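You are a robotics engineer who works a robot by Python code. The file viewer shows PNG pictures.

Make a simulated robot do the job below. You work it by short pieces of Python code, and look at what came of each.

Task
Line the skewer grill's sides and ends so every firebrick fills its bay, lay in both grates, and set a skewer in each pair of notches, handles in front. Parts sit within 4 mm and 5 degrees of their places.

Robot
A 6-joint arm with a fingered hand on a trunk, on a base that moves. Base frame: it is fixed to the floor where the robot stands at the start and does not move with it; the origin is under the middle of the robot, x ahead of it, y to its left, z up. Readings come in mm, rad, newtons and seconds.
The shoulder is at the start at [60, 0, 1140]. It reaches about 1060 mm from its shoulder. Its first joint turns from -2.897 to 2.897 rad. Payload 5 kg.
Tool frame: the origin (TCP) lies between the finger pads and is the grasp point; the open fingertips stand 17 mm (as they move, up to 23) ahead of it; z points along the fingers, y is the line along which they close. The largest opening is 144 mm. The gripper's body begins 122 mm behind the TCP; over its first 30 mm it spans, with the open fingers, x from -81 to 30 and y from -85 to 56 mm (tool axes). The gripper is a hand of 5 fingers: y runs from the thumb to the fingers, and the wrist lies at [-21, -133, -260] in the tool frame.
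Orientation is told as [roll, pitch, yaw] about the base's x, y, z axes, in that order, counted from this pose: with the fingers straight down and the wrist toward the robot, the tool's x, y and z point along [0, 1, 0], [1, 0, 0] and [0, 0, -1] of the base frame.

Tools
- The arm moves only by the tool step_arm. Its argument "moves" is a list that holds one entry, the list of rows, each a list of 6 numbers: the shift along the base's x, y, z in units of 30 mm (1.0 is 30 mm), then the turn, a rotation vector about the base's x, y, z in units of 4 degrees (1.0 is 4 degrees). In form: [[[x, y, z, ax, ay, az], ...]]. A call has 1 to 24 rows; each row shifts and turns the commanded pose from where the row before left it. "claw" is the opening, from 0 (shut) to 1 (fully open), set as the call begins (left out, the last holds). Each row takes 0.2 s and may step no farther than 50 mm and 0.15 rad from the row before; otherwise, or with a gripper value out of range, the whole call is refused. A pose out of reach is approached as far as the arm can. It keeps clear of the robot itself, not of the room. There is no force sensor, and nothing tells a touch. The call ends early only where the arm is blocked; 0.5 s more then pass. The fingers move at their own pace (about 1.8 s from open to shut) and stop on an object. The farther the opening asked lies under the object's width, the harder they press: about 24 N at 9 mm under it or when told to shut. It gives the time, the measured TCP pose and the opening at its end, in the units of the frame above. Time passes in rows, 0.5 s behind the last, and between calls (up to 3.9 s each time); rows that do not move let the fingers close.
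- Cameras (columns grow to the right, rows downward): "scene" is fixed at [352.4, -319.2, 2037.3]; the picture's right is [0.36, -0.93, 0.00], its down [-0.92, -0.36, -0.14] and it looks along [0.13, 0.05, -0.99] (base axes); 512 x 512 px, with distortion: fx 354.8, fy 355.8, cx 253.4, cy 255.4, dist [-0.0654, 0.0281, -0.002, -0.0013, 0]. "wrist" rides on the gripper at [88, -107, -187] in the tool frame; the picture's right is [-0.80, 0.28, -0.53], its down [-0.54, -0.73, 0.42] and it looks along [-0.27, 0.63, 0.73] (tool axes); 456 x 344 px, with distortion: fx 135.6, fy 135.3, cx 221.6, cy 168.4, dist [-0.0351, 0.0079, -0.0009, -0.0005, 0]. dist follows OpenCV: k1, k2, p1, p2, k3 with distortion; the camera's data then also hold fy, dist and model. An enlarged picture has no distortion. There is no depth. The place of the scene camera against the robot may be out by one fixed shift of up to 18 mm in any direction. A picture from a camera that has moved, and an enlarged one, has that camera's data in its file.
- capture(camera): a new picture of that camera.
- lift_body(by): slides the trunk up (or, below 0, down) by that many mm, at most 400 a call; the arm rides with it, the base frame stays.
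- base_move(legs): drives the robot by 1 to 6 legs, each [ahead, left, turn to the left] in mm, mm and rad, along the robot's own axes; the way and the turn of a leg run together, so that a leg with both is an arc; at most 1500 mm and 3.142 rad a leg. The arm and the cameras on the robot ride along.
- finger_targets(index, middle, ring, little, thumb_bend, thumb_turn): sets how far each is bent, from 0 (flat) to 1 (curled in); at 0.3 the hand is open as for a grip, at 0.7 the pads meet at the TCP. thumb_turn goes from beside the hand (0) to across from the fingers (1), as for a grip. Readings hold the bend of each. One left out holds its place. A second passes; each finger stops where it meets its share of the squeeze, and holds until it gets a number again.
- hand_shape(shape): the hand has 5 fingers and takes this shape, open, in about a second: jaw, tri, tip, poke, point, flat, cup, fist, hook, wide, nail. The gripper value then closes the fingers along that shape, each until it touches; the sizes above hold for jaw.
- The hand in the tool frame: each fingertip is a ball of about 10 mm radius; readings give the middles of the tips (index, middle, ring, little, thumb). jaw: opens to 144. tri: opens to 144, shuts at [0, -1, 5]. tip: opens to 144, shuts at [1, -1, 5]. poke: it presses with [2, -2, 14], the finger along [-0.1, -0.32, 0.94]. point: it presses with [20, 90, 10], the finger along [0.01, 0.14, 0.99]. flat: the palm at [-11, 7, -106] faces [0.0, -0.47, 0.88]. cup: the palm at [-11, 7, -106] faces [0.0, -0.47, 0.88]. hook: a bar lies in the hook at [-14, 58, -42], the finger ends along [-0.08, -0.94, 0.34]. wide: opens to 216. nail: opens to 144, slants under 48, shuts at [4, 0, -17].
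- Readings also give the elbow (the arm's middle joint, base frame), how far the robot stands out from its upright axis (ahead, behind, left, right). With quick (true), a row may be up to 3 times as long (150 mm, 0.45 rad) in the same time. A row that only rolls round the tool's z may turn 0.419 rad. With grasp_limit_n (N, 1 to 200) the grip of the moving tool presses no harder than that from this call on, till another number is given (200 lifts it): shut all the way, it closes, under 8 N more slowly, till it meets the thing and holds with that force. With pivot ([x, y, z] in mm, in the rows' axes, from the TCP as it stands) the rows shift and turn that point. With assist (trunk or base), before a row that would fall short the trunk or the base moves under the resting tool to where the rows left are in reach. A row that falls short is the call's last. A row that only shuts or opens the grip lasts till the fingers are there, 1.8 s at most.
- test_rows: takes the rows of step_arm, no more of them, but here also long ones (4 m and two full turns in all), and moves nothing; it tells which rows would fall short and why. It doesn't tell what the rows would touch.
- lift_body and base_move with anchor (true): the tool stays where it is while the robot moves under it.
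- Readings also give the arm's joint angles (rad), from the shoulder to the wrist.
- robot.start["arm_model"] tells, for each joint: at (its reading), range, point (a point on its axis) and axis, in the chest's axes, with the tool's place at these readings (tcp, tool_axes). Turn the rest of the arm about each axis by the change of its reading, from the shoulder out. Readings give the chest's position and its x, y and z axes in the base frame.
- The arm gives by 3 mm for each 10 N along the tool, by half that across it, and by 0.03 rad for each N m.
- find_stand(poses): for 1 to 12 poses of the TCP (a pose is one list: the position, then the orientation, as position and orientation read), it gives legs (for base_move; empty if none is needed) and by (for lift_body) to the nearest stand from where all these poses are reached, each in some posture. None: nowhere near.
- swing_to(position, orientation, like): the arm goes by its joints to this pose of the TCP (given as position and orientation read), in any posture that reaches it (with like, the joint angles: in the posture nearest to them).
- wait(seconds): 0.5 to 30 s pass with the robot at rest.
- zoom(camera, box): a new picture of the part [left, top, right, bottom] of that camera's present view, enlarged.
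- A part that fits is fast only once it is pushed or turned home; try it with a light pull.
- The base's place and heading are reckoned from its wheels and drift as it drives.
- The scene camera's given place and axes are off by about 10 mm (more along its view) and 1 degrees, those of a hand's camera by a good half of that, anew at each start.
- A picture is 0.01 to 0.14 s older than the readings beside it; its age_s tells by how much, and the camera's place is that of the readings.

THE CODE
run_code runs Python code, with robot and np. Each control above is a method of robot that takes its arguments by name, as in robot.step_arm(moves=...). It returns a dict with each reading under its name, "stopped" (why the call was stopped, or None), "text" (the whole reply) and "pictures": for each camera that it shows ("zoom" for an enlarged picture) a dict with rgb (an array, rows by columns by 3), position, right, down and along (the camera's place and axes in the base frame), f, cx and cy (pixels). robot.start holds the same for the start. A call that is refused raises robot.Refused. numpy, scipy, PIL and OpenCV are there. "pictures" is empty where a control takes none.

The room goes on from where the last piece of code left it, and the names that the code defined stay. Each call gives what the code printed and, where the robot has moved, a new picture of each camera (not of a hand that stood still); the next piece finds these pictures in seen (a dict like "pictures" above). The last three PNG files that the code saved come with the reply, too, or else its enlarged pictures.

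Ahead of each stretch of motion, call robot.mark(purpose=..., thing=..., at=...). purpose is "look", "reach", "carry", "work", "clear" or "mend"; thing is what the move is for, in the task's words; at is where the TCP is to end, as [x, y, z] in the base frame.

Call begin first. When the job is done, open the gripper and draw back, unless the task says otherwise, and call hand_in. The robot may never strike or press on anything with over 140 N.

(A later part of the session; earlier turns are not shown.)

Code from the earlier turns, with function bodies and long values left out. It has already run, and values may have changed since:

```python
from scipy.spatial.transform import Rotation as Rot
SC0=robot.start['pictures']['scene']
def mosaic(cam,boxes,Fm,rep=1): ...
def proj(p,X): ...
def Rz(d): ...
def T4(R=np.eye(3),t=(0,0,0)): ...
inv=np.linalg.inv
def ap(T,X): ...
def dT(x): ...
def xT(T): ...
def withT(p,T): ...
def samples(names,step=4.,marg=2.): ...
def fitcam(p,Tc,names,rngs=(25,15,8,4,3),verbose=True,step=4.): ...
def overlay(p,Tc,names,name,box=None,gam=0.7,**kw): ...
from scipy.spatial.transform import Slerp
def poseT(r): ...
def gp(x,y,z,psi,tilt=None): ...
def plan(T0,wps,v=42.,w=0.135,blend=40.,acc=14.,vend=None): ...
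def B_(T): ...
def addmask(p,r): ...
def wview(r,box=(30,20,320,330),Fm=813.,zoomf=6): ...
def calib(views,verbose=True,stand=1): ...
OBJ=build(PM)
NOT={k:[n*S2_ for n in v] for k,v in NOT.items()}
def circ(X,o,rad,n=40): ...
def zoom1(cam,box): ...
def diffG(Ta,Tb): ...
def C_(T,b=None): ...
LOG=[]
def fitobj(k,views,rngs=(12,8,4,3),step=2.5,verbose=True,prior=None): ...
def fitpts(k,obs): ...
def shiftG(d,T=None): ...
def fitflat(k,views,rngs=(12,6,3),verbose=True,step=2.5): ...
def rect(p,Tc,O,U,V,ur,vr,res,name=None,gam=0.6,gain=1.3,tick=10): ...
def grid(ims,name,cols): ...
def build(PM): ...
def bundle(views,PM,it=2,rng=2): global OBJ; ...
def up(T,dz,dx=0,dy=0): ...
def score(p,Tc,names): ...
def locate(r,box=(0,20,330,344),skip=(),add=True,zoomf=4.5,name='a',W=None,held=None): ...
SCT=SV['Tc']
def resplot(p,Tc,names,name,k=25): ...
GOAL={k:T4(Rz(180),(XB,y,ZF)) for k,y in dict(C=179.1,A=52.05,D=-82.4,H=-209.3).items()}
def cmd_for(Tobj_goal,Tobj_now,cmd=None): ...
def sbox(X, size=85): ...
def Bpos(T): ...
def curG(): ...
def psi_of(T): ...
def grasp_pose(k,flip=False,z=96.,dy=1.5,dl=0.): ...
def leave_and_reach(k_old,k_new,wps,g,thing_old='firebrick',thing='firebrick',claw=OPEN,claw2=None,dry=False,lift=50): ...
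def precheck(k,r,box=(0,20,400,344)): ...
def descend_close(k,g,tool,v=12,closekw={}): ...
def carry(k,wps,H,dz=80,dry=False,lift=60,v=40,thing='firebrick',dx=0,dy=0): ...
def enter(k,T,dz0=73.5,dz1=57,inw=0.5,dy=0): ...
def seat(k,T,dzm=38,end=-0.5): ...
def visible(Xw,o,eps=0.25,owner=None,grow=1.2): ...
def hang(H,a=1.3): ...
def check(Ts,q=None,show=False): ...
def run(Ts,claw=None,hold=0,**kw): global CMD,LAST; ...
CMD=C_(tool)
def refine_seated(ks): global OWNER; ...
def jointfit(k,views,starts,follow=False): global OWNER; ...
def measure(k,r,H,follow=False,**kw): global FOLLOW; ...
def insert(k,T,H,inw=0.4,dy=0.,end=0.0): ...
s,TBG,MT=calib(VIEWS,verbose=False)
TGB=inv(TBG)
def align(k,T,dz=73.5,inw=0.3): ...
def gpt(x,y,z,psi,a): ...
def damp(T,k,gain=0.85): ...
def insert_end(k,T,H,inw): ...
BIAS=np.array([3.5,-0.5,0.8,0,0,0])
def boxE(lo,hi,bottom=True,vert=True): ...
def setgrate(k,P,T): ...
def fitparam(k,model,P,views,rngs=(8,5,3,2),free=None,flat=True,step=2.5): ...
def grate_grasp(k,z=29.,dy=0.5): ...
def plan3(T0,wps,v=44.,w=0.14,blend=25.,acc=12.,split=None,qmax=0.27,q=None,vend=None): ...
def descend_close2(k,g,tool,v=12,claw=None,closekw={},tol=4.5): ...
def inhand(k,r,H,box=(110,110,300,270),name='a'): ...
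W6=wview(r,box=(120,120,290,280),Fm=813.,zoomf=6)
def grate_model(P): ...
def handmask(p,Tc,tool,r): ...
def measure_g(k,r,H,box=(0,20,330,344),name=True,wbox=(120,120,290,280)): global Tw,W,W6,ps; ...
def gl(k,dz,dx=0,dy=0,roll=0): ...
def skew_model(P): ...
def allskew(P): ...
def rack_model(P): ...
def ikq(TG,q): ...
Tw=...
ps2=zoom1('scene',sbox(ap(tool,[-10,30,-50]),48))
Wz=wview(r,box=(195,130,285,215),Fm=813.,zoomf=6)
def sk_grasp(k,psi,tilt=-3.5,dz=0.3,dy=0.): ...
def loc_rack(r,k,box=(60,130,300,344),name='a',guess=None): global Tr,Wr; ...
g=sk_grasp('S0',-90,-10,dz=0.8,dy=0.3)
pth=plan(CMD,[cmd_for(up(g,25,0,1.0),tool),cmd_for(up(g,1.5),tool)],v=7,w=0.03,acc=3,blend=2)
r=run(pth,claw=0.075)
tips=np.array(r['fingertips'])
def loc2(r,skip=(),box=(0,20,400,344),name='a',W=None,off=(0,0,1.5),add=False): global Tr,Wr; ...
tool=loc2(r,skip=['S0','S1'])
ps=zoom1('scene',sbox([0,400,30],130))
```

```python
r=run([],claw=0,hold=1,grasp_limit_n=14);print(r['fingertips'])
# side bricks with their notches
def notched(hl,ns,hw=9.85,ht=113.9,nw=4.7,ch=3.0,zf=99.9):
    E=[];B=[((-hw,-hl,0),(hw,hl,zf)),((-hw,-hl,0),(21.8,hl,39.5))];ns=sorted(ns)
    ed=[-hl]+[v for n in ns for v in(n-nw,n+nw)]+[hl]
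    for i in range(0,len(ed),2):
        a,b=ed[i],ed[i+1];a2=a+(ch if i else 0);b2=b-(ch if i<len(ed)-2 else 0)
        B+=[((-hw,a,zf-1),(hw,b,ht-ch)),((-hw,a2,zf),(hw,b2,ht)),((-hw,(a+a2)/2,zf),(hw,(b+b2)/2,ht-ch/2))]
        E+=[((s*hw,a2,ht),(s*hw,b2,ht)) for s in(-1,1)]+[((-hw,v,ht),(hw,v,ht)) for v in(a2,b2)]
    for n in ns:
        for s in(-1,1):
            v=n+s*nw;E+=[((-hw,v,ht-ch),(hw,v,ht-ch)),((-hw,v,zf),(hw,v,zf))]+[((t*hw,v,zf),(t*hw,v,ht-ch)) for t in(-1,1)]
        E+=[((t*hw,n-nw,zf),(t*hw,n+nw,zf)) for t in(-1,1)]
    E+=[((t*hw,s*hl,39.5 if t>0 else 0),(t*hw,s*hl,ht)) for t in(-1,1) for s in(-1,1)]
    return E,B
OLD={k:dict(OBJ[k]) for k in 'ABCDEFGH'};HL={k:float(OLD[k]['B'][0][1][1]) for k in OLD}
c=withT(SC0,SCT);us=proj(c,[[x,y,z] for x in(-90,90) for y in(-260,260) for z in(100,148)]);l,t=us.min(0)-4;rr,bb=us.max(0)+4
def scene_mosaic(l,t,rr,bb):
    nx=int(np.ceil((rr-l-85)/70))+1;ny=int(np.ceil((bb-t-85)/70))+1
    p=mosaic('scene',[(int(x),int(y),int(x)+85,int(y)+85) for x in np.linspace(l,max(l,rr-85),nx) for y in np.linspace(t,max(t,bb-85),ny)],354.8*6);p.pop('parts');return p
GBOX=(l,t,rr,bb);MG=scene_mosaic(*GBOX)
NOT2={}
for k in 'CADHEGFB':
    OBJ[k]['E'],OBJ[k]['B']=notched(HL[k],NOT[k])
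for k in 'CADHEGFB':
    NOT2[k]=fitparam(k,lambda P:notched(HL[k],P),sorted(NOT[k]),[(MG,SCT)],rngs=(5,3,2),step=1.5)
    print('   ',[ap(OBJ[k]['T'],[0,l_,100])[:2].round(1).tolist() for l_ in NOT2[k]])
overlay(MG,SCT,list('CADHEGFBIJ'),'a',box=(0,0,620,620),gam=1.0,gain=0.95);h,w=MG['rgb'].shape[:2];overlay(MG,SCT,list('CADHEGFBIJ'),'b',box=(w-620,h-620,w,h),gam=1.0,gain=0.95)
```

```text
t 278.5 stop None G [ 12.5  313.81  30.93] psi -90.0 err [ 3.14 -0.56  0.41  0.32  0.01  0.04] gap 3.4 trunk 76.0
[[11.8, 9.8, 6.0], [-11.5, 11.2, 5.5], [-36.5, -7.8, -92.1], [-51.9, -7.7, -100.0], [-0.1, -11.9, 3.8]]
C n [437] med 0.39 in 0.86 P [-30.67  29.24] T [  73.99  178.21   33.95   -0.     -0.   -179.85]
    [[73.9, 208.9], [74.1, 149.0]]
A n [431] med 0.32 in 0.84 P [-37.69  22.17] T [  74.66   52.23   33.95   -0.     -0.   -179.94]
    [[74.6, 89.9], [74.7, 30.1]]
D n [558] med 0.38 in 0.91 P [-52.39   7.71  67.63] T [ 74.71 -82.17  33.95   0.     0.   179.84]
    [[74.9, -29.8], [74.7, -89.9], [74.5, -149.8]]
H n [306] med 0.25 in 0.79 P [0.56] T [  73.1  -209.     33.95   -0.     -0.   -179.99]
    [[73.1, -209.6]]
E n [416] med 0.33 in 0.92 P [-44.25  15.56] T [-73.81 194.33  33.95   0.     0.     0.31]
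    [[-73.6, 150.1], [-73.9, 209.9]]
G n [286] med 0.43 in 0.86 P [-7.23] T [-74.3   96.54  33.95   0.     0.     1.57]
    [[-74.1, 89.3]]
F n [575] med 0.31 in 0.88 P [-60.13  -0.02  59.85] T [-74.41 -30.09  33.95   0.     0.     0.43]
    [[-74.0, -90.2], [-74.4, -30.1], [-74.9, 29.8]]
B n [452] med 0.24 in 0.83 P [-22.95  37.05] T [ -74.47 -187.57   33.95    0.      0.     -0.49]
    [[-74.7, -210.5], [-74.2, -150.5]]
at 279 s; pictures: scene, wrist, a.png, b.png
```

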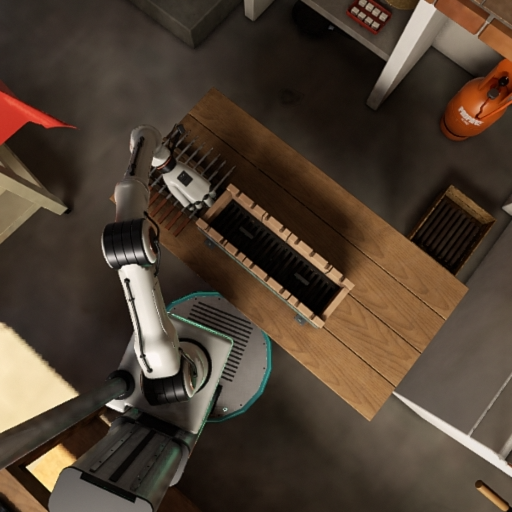

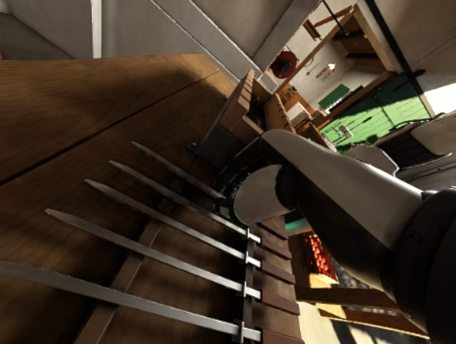

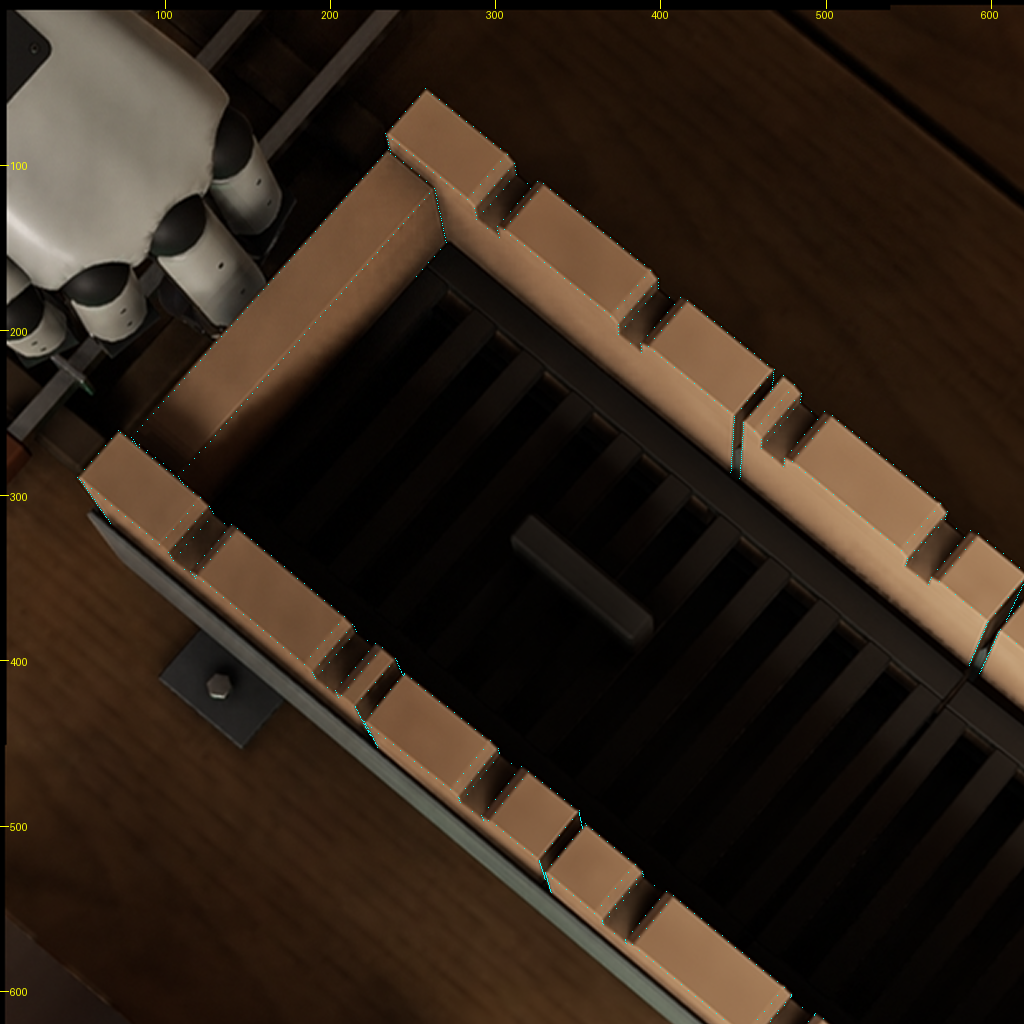

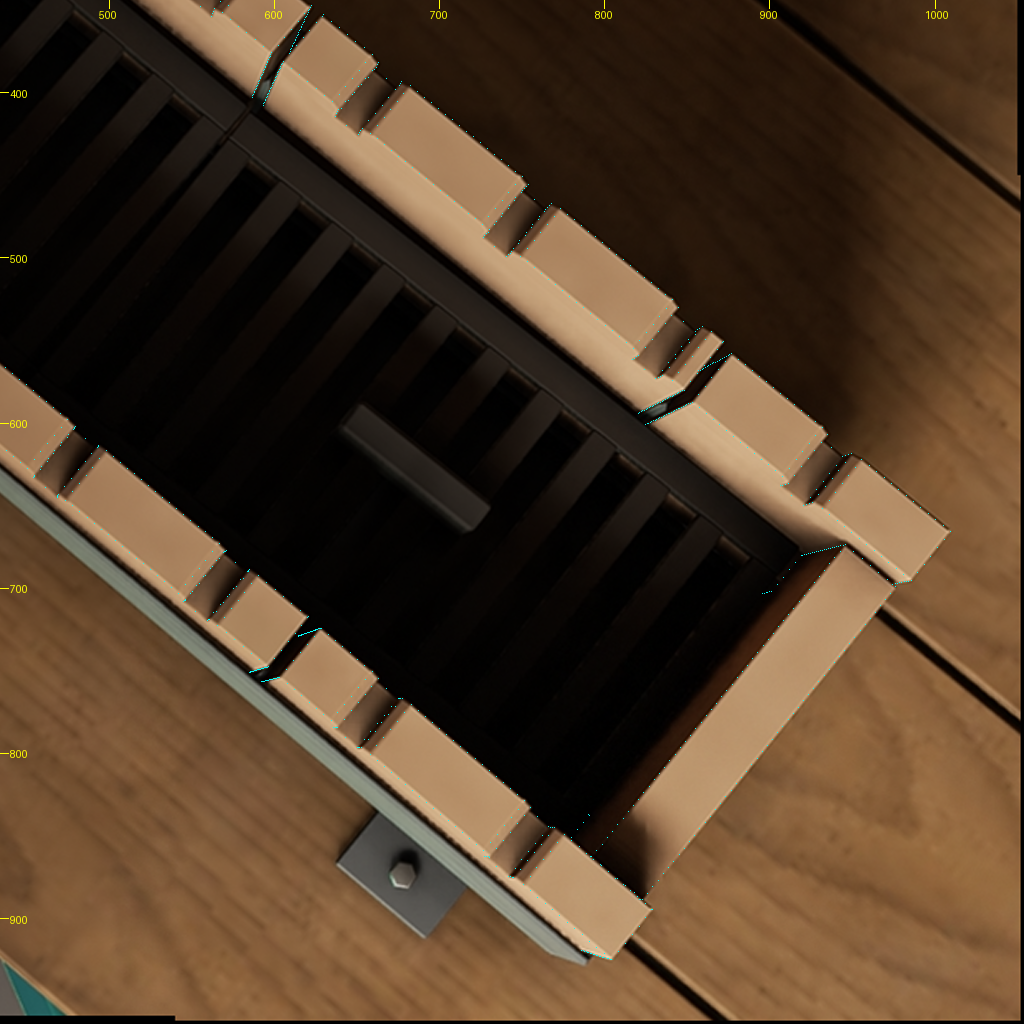

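```python
NB=sorted([ap(OBJ[k]['T'],[0,l_,100])[:2].tolist() for k in 'CADH' for l_ in NOT2[k]],key=lambda p:p[1]);NF=sorted([ap(OBJ[k]['T'],[0,l_,100])[:2].tolist() for k in 'EGFB' for l_ in NOT2[k]],key=lambda p:p[1])
for i in range(8):
    b,f=np.array(NB[i]),np.array(NF[i]);th=np.degrees(np.arctan2(b[1]-f[1],b[0]-f[0]));GOAL['S%d'%i]=T4(Rz(th),(0.,(b[1]+f[1])/2,137.4))
    print(i,xT(GOAL['S%d'%i]))
def measure_s(k,r,H,name=True,wbox=(110,125,300,275)):
    global W6,ps
    OBJ[k]['T']=up(TGB@poseT(r),1.5)@H
    tool=loc2(r,skip=[k],name=None,box=(0,20,340,344))
    W6=wview(r,box=wbox,Fm=813.,zoomf=6);T0=tool@H
    c=withT(SC0,SCT);us=proj(c,ap(T0,[[-175,0,0],[165,0,0]]));l,t=us.min(0)-10;rr,bb=us.max(0)+10;ps=scene_mosaic(l,t,rr,bb);handmask(ps,SCT,tool,r)
    vs=[(W6,Tr),(ps,SCT)];best=[]
    for x,rn in [(np.zeros(6),(4,3,2)),(np.zeros(6),(12,8,5,3,2)),([0,0,0,0,0,1.5],(8,5,3,2)),([0,0,0,0,0,-1.5],(8,5,3,2)),([0,0,0,0,1.5,0],(8,5,3,2)),([0,0,0,0,-1.5,0],(8,5,3,2)),([0,0,0,0,0,3.5],(8,5,3,2)),([0,0,0,0,0,-3.5],(8,5,3,2))]:
        OBJ[k]['T']=T0@dT(np.array(x,float));fitobj(k,vs,rngs=rn,verbose=False,step=2.5);best.append((sum(score(p,Tc,[k]) for p,Tc in vs),OBJ[k]['T'].copy()))
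    for it in range(2):
        Tb=max(best,key=lambda a:a[0])[1]
        for x in([0,0,2.,0,0,0],[0,0,-2.,0,0,0],[0,1.5,0,0,0,0],[0,-1.5,0,0,0,0],[0,0,0,0,.8,0],[0,0,0,0,-.8,0]):
            OBJ[k]['T']=Tb@dT(np.array(x,float));fitobj(k,vs,rngs=(5,3,2),verbose=False,step=2.5);best.append((sum(score(p,Tc,[k]) for p,Tc in vs),OBJ[k]['T'].copy()))
        if max(b[0] for b in best[-6:])<max(b[0] for b in best[:-6])+3: break
    best.sort(key=lambda a:-a[0]);print([(round(s),diffG(T,GOAL[k])[[1,2,4,5]].round(1).tolist()) for s,T in best[:12:2]])
    OBJ[k]['T']=best[0][1];T=fitobj(k,vs,rngs=(2,1.5),step=1.5).copy();H2=inv(tool)@T;d=diffG(T,GOAL[k])
    e=ap(inv(GOAL[k])@T,[[-74.3,0,0],[74.3,0,0]])
    print('slip',xT(inv(H)@H2),'\nTO GOAL',d,'front y,z',e[0,1:],'back y,z',e[1,1:])
    if name: overlay(W6,Tr,[n for n in OBJ if n not in('GL','GR')],'a',gain=1.3);overlay(ps,SCT,[n for n in OBJ if n not in('GL','GR')],'b',gain=1.3)
    return T,H2,tool
H=inv(tool)@OBJ['S0']['T'];H[:3,3]=[0,-0.6,4.8];print(xT(H))
def sk_carry(k,H,wps_y,dz=22,roll=0,lift=(0,1.5,60),dry=False,zc=178,v=42):
    goal=GOAL[k]@dT([0,0,0,roll,0,0]);y0=OBJ[k]['T'][1,3];y1=goal[1,3]
    P=lambda x,y,z,f:T4(Slerp([0,1],Rot.from_matrix([OBJ[k]['T'][:3,:3],goal[:3,:3]]))(f).as_matrix(),(x,y,z))@inv(H)
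    wps=[P(8,y,z,f) for y,z,f in wps_y]+[P(0,y1+35,zc,1),up(goal,dz+8)@inv(H),up(goal,dz)@inv(H)]
    pcs=plan3(CMD,[shiftG(lift)]+[C_(w) for w in wps],v=v,acc=10,blend=22);qe,em=check(sum(pcs,[]));qe,em2=check(plan(pcs[-1][-1],[C_(goal@inv(H))],v=10),qe);print(list(map(len,pcs)))
    Xl=samples([k],6.,0.)[0];worst=(1e9,)
    for j,Tc in enumerate(sum(pcs,[])):
        X=ap(TGB@Tc@H,Xl)+BIAS[:3]
        for n,ob in OBJ.items():
            if n in(k,'table','rack','GL','GR'):continue
            x=ap(inv(ob['T']),X)
            for lo,hi in ob['B']:
                d=np.linalg.norm(np.maximum(np.maximum(np.array(lo)-x,x-np.array(hi)),0),axis=1).min()
                if d<worst[0]:worst=(round(d,1),n,j)
    print('clearance',worst)
    if dry or max(em,em2)>2e-3 or worst[0]<3: print('not moved');return None
    robot.mark(purpose='carry',thing='skewer',at=Bpos(goal@inv(H)))
    for pc in pcs: r=run(pc)
    return r
BIAS[:3]=[2.0,-0.5,2.0]
r=sk_carry('S0',H,[(314,180,0),(200,182,0.3)],roll=2)
if r: T,H2,tool=measure_s('S0',r,H)
```

```text
0 [   0.   -210.04  137.4     0.      0.      0.37]
1 [   0.   -150.16  137.4     0.      0.      0.27]
2 [  0.   -90.05 137.4    0.     0.     0.13]
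3 [  0.   -29.95 137.4    0.     0.     0.13]
4 [  0.    29.91 137.4    0.     0.     0.11]
5 [  0.    89.61 137.4    0.     0.     0.23]
6 [  0.   149.53 137.4    0.     0.    -0.43]
7 [  0.   209.39 137.4    0.     0.    -0.39]
[   0.     -0.6     4.8  -170.21    0.32    0.08]
rows 20 ikerr 0.0002 elbow 1.29..2.19 J5 -1.31..-1.10 J6 1.17..2.18 J7 1.75..2.00 maxstep 0.14 
rows 3 ikerr 0.0002 elbow 2.19..2.20 J5 -1.33..-1.31 J6 1.13..1.17 J7 1.82..1.89 maxstep 0.03 
[20]
clearance (np.float64(5.7), 'B', 19)
t 283.4 stop None G [   0.38 -211.57  162.23] psi -89.8 err [ 1.58 -2.74  0.    0.28 -0.31  0.06] gap 3.4 trunk 76.0
[(508, [0.2, -211.1, 163.4]), (508, [0.2, -211.1, 163.4]), (508, [0.2, -211.1, 163.4]), (382, [-1.4, -211.3, 162.9]), (381, [-1.3, -211.5, 164.4])]
fitcam n 771 med 0.32 in 0.8
tool [   0.17 -211.08  163.36] cam-read [-0.21  0.49  1.13 -0.07 -0.08  0.05] cam-cmd [ 2.17 -1.59  1.13  0.29 -0.29  0.11]
[(185, [-1.2, 21.8, -3.3, 0.3]), (185, [-1.2, 21.9, -3.3, 0.3]), (184, [-1.2, 21.9, -3.3, 0.3]), (184, [-1.2, 21.9, -3.3, 0.3]), (120, [-2.2, 15.4, -0.6, -0.0]), (99, [-1.0, 23.4, 2.4, -0.5])]
fitobj S0 [326, 407] med 0.29 in 0.85 moved [ 0.04 -0.   -0.    0.06  0.   -0.  ] sd [0.25 0.09 0.16 0.78 0.08 0.05]
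slip [-1.26 -0.13  0.73 -3.64 -2.96  0.23] 
TO GOAL [-1.07 -1.24 21.84 -1.33 -3.27  0.27] front y,z [-1.64 17.63] back y,z [-0.83 26.06]
at 283 s; pictures: scene, wrist, a.png, b.png
```

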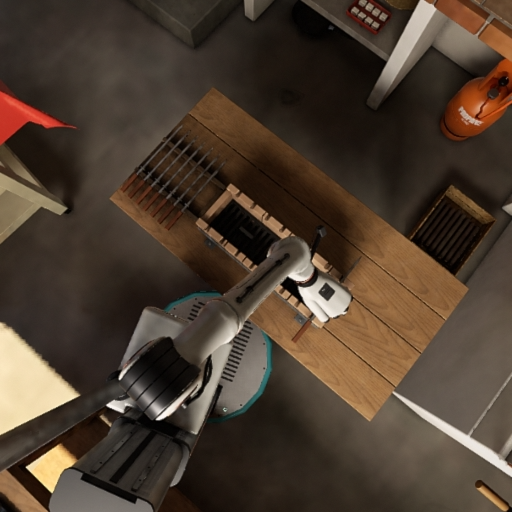

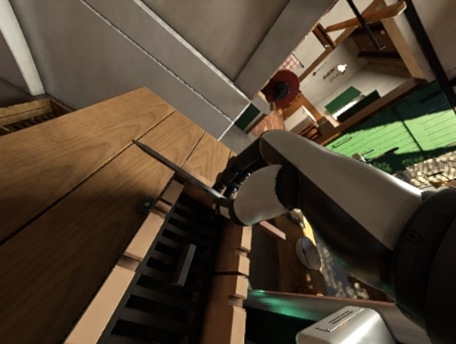

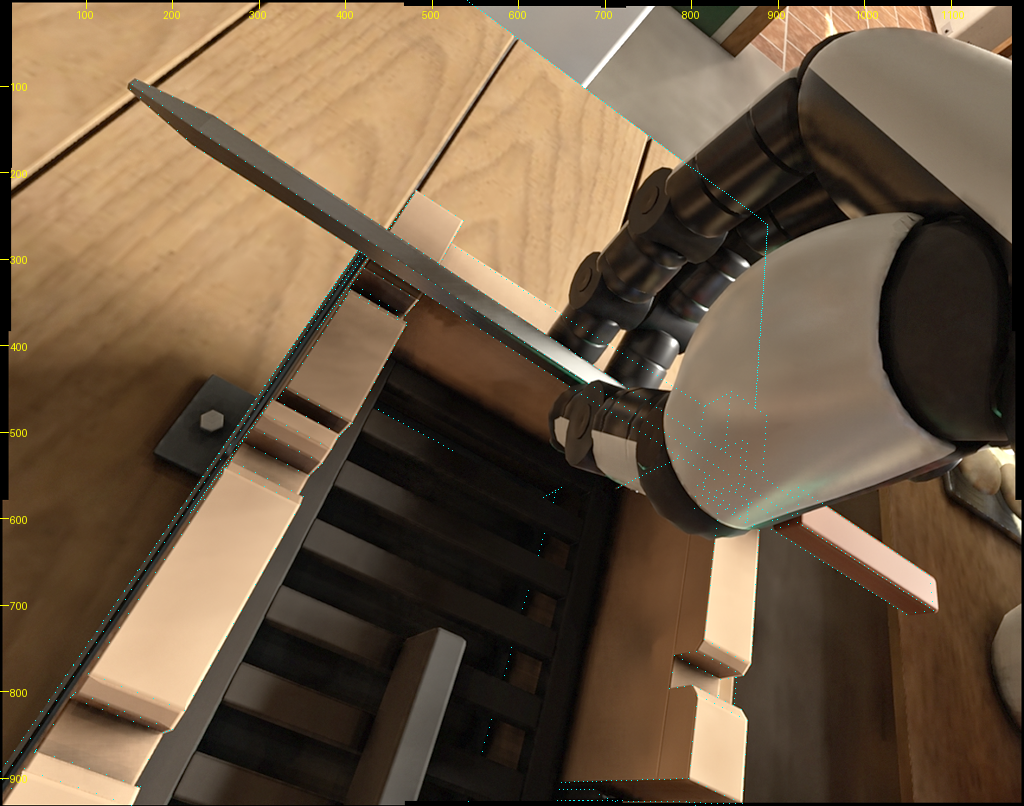

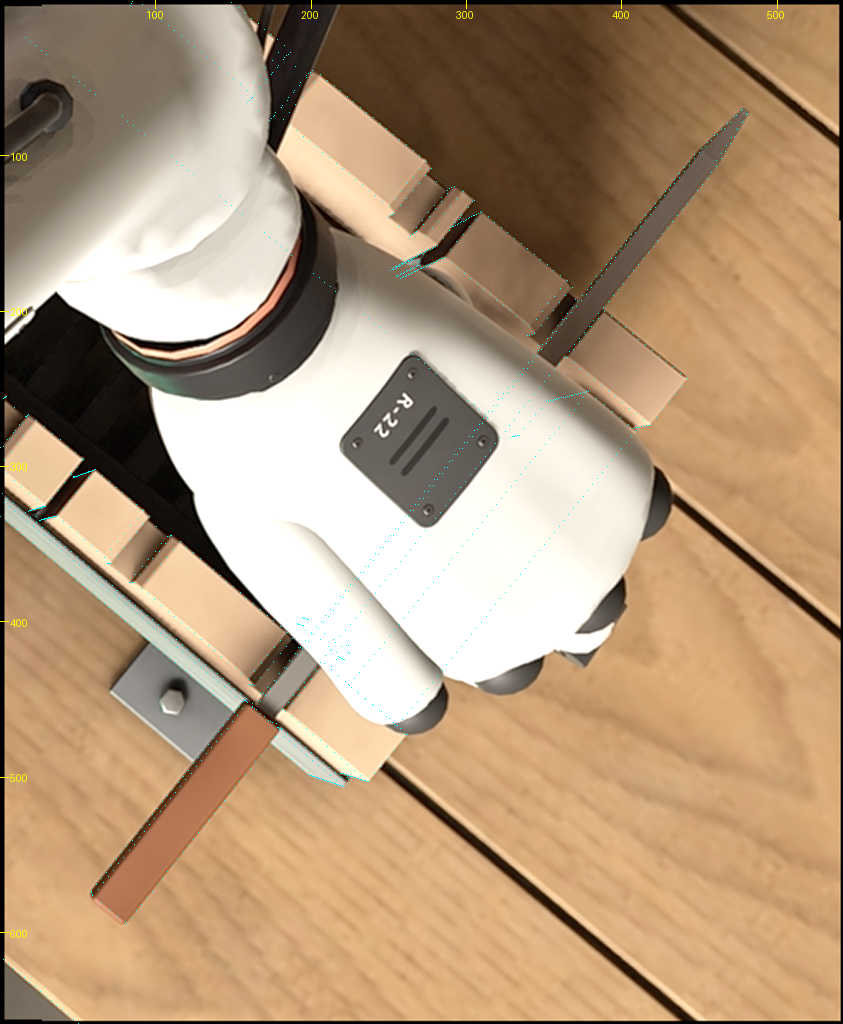

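```python
def sk_insert(k,T,H,end=0.6,gain=0.85,keeproll=True):
    d=diffG(T,GOAL[k]);G=GOAL[k]@dT([0,0,0,np.clip(d[3],-2,2) if keeproll else 0,0,0]);Tn=damp(T,k,gain)
    pth=plan3(CMD,[cmd_for(up(G,18),Tn),cmd_for(up(G,end),Tn)],v=4.5,w=0.025,acc=2,blend=2)[0];q,em=check(pth)
    if em>2e-3: return None
    r=run(pth);return (r,)+measure_s(k,r,H)
H=H2
r,T,H2,tool=sk_insert('S0',T,H,end=1.5)
```

```text
rows 8 ikerr 0.0001 elbow 2.15..2.18 J5 -1.30..-1.29 J6 1.17..1.22 J7 1.77..1.82 maxstep 0.02 
t 285.3 stop None G [   1.74 -208.46  142.43] psi -89.7 err [ 2.49 -0.88  0.48  0.44 -0.14  0.01] gap 2.5 trunk 76.0
[(506, [2.4, -209.6, 143.2]), (506, [2.4, -209.6, 143.2]), (506, [2.4, -209.6, 143.2]), (329, [0.6, -209.8, 142.8]), (301, [1.0, -209.9, 145.1])]
fitcam n 718 med 0.24 in 0.85
tool [   2.38 -209.6   143.23] cam-read [ 0.64 -1.14  0.79 -0.05 -0.07 -0.02] cam-cmd [ 3.28 -1.17  1.27  0.41 -0.06 -0.01]
[(172, [1.1, 2.6, -1.6, 0.1]), (172, [1.1, 2.6, -1.6, 0.1]), (159, [1.2, 2.9, -1.4, 0.0]), (158, [1.2, 2.9, -1.4, 0.0]), (158, [1.2, 2.9, -1.4, 0.0]), (158, [1.2, 2.9, -1.4, 0.0])]
fitobj S0 [300, 351] med 0.26 in 0.85 moved [ 0.08 -0.01 -0.02  0.17  0.   -0.  ] sd [0.33 0.09 0.17 0.77 0.08 0.04]
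slip [ 1.13  0.83  0.84  0.38 -1.87  0.14] 
TO GOAL [ 2.02  1.11  2.61 -0.83 -1.64  0.06] front y,z [1.01 0.48] back y,z [1.19 4.73]
at 285 s; pictures: scene, wrist, a.png, b.png
```

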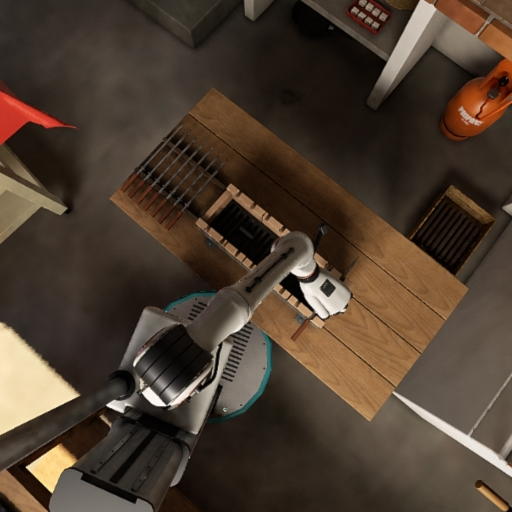

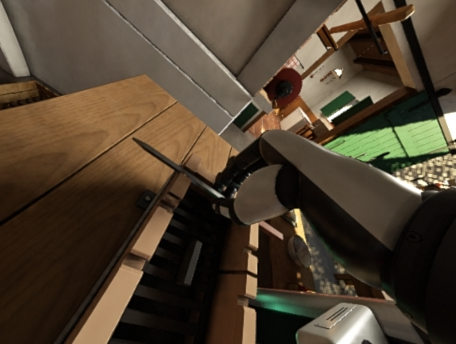

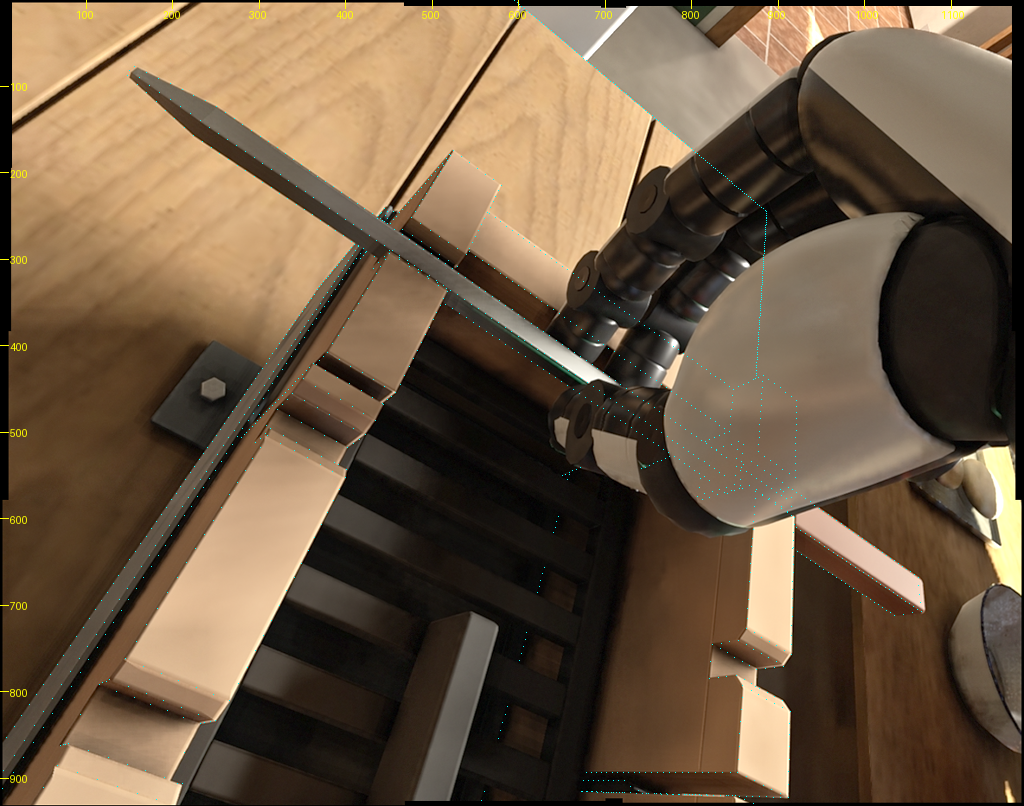

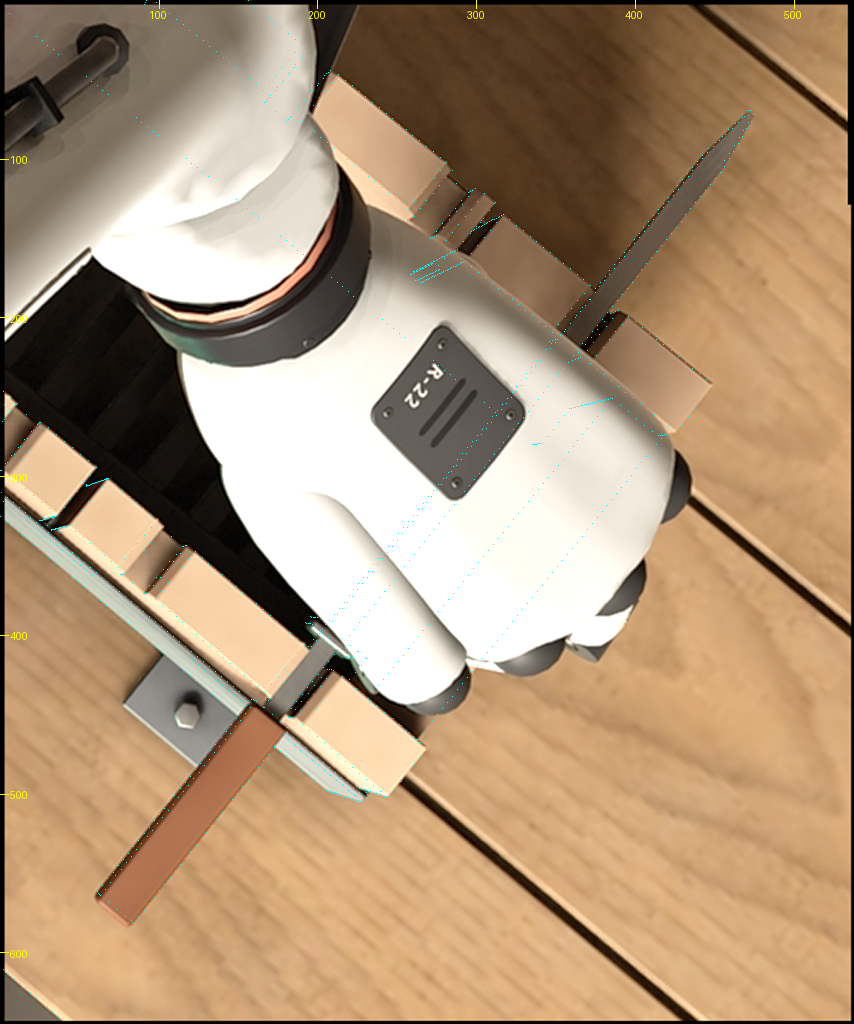

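```python
H=H2
r=run(plan(CMD,[shiftG((-1.6,-0.7,-1.6))],v=2,acc=2))
T,H2,tool=measure_s('S0',r,H)
```

```text
t 285.9 stop None G [   1.05 -210.8   141.43] psi -89.6 err [ 2.83 -2.73  1.09  0.44 -0.14  0.13] gap 2.5 trunk 76.0
[(517, [0.8, -210.0, 142.2]), (517, [0.8, -210.0, 142.2]), (517, [0.8, -210.0, 142.2]), (342, [-0.9, -210.2, 141.8]), (308, [-0.5, -210.3, 143.6])]
fitcam n 734 med 0.23 in 0.84
tool [   0.83 -210.05  142.16] cam-read [-0.22  0.75  0.73 -0.02 -0.06 -0.09] cam-cmd [ 3.34 -0.93  1.81  0.44 -0.06  0.03]
[(169, [1.0, 1.7, -0.8, 0.1]), (169, [1.0, 1.7, -0.8, 0.1]), (168, [1.0, 1.7, -0.8, 0.1]), (166, [1.0, 1.8, -0.7, 0.1]), (166, [1.0, 1.9, -0.7, 0.1]), (108, [0.5, -1.8, -4.6, 0.6])]
fitobj S0 [299, 383] med 0.34 in 0.84 moved [ 0.02 -0.03 -0.09  0.29 -0.05  0.03] sd [0.26 0.1  0.18 0.79 0.09 0.05]
slip [-0.96  0.28  0.12 -1.03  0.81  0.05] 
TO GOAL [-0.49  0.93  1.63 -1.83 -0.84  0.13] front y,z [0.75 0.56] back y,z [1.13 2.69]
at 286 s; pictures: scene, wrist, a.png, b.png
```

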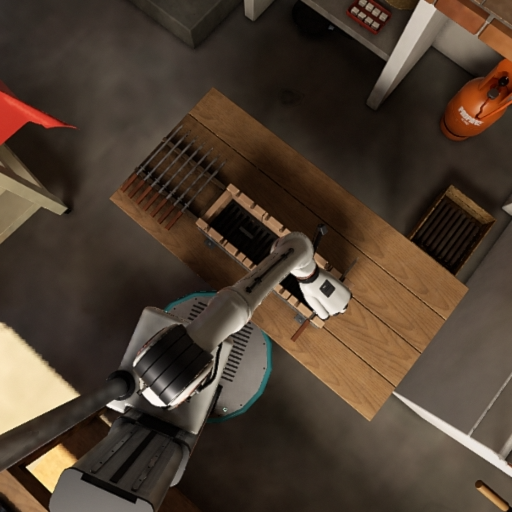

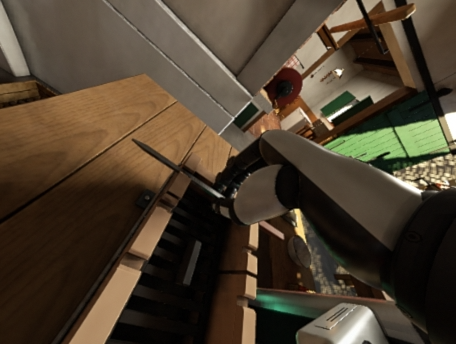

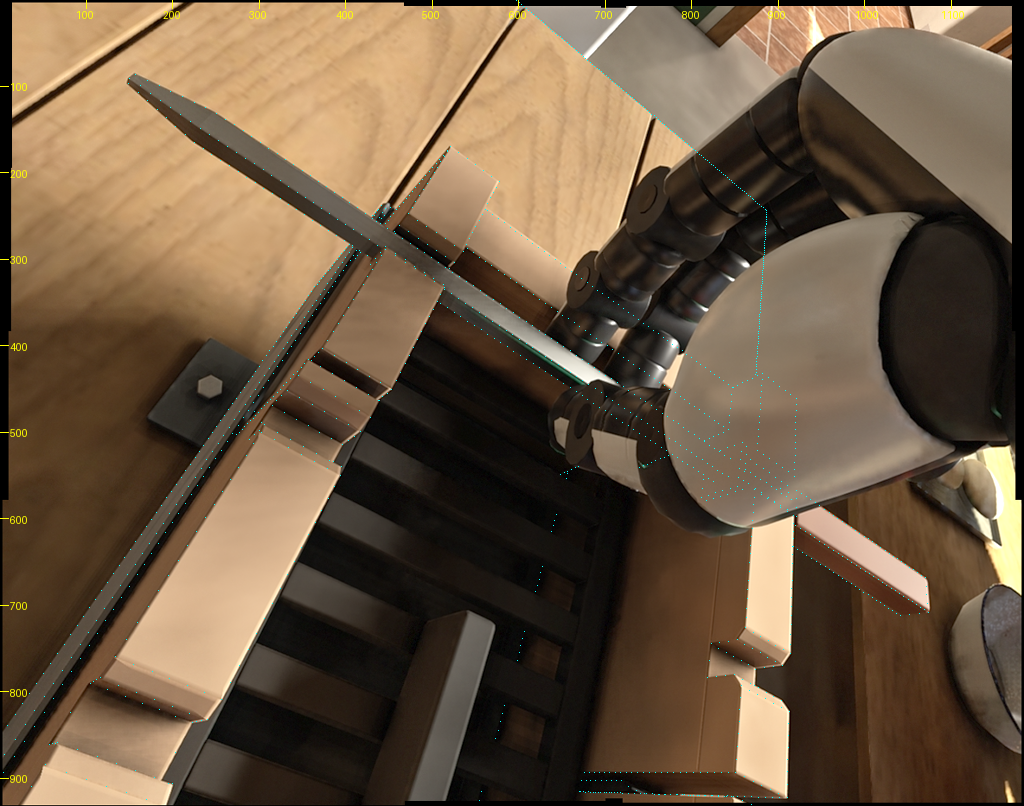

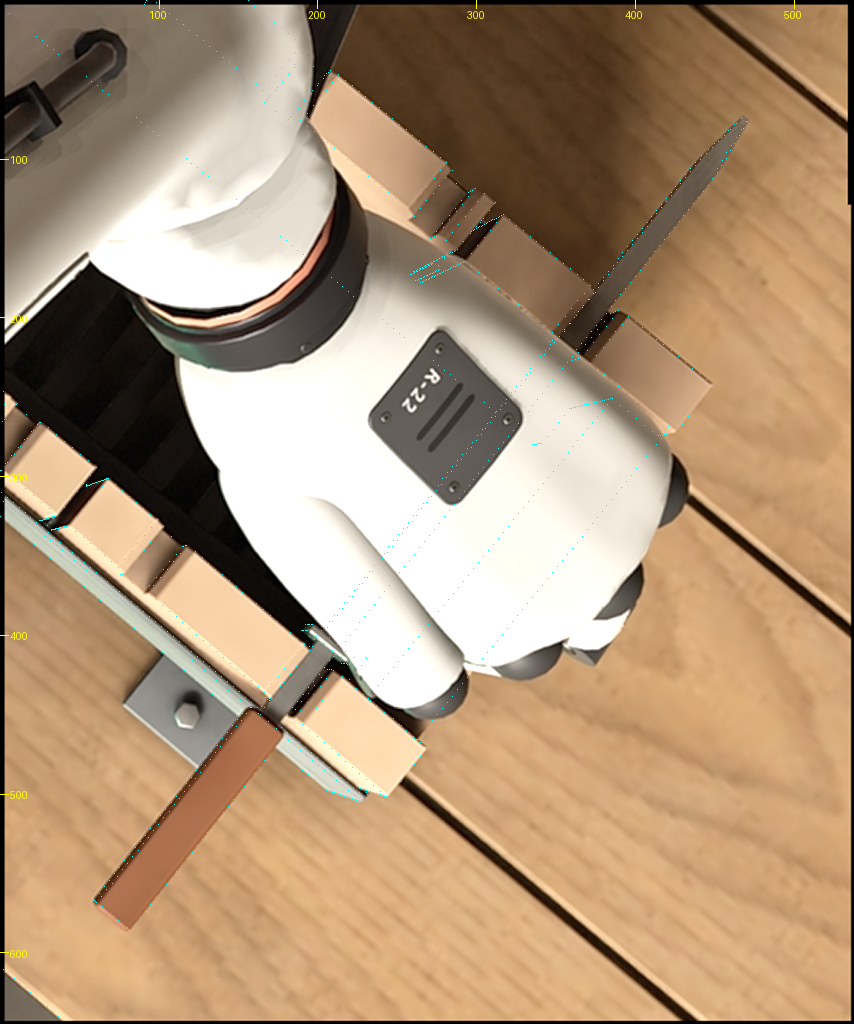

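```python
for i in range(8): GOAL['S%d'%i][2,3]=137.8
def sk_grasp(k,psi,tilt=-3.5,dz=0.3,dy=0.,xs=-20.):
    T=OBJ[k]['T'];th=np.degrees(np.arctan2(T[1,0],T[0,0]));g=gp(0,0,0,psi+th,(tilt,0,0));g[:3,3]=ap(T,[xs,0,0])-g[:3,:3]@[0,-0.8,4.8]+[0,dy,dz];return g
SOPEN=0.085
def sk_reach(k_old,k,g,wps=None,dry=False,qmax=0.25):
    y=g[1,3]
    if wps is None: wps=[up(g,190-g[2,3],0,min(305,y-30)-y),up(g,80,0,-2),up(g,22)]
    pcs=plan3(CMD,[shiftG((0,0,46))]+[C_(w) for w in wps],split=1,blend=20,qmax=qmax,v=46);qe,em=check(sum(pcs,[]));qe,em2=check(plan(pcs[-1][-1],[C_(g)],v=12),qe);print(list(map(len,pcs)))
    if dry: print([(TGB@t)[:3,3].round(0).tolist() for t in sum(pcs,[])])
    if dry or max(em,em2)>2e-3: return None,None
    robot.mark(purpose='clear',thing='skewer',at=[round(float(v),1) for v in pcs[0][-1][:3,3]])
    r=run([CMD,shiftG((0,0,1))]+pcs[0],claw=SOPEN);OBJ[k_old]['T']=GOAL[k_old].copy()
    robot.mark(purpose='reach',thing='skewer',at=Bpos(g));r=run(pcs[1]);print(r['fingertips'])
    return r,sk_look(r,k,k_old)
def sk_look(r,k,k_old=None):
    global ps
    i=int(k[1]);near=[n for n in('S%d'%i,'S%d'%(i+1)) if n in OBJ]
    tool=loc2(r,skip=near,name=None,off=(0,-1,2))
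    c=withT(SC0,SCT);us=proj(c,ap(OBJ[k]['T'],[[-175,0,0],[165,0,0],[-175,40,0],[165,40,0]]));l,t=us.min(0)-8;rr,bb=us.max(0)+8;ps=scene_mosaic(l,t,rr,bb);handmask(ps,SCT,tool,r)
    for n in near: fitflat(n,[(Wr,Tr),(ps,SCT)],rngs=(8,5,3,2))
    overlay(Wr,Tr,[n for n in OBJ if n not in('GL','GR')],'a',gain=1.6,box=(300,400,1500,1400))
    tips=np.array(r['fingertips']);print('tips in skewer frame',ap(inv(OBJ[k]['T'])@tool,tips[[0,1,4]]).round(1).tolist())
    if k_old:
        MG=scene_mosaic(*GBOX2);fitflat(k_old,[(MG,SCT)],rngs=(8,5,3,2));print('placed',diffG(OBJ[k_old]['T'],GOAL[k_old]));overlay(MG,SCT,[n for n in OBJ if n not in('GL','GR')],'b',gam=0.8)
    return tool
us=proj(withT(SC0,SCT),[[x,y,140] for x in(-175,165) for y in(-225,225)]);GBOX2=tuple(us.min(0)-4)+tuple(us.max(0)+4)
BIAS[:3]=[1.2,-0.5,3.0]
g=sk_grasp('S1',-90,dy=-0.8)
r,tool=sk_reach('S0','S1',g)
print(diffG(tool,g))
```

```text
rows 22 ikerr 0.0002 elbow 1.34..2.15 J5 -1.30..-1.00 J6 1.19..2.01 J7 1.69..2.03 maxstep 0.12 
rows 3 ikerr 0.0002 elbow 1.33..1.34 J5 -1.00..-0.99 J6 1.80..1.84 J7 2.03..2.06 maxstep 0.02 
[4, 18]
t 288.2 stop None G [  -1.56 -203.91  182.14] psi -89.7 err [ 1.   -0.24  0.91  0.5  -0.01 -0.01] gap 11.4 trunk 76.0
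t 292.7 stop None G [ -7.63 350.15  52.06] psi -89.0 err [ 3.58  0.06 -1.62  0.34  0.02  0.3 ] gap 11.3 trunk 76.0
[[13.3, 16.0, 6.1], [-11.7, 16.0, 5.6], [-34.8, -9.7, -78.4], [-51.2, -11.8, -87.6], [0.0, -18.2, 3.3]]
[(890, [-8.4, 351.0, 53.2]), (1213, [-8.4, 347.8, 53.8]), (966, [-8.5, 348.5, 53.0]), (937, [-8.4, 349.4, 52.4]), (966, [-8.4, 348.2, 54.0])]
fitcam n 2218 med 0.48 in 0.77
tool [ -8.43 347.76  53.79] cam-read [-0.8  -2.39  1.73  0.12 -0.19  0.13] cam-cmd [ 2.56 -1.18  0.1   0.43 -0.06  0.43]
fitflat S1 [216, 248] med 0.42 in 0.93 moved [-0.11  0.27  0.14] at [ 10.08 350.27  29.55   0.     0.     0.87]
fitflat S2 [334, 238] med 0.44 in 0.92 moved [-0.27  0.01  0.01] at [ 10.04 384.45  29.55   0.     0.     0.07]
tips in skewer frame [[-5.2, -18.5, 19.0], [-30.2, -18.6, 19.5], [-18.6, 15.8, 20.0]]
fitflat S0 [366] med 0.35 in 0.76 moved [-1.01  0.95  0.1 ] at [  -1.01 -209.1   137.8     0.      0.      0.47]
placed [-1.01  0.94  0.    0.    0.    0.1 ]
[ 1.36 -0.68 19.1   0.43 -0.06  0.43]
at 293 s; pictures: scene, wrist, a.png, b.png
```

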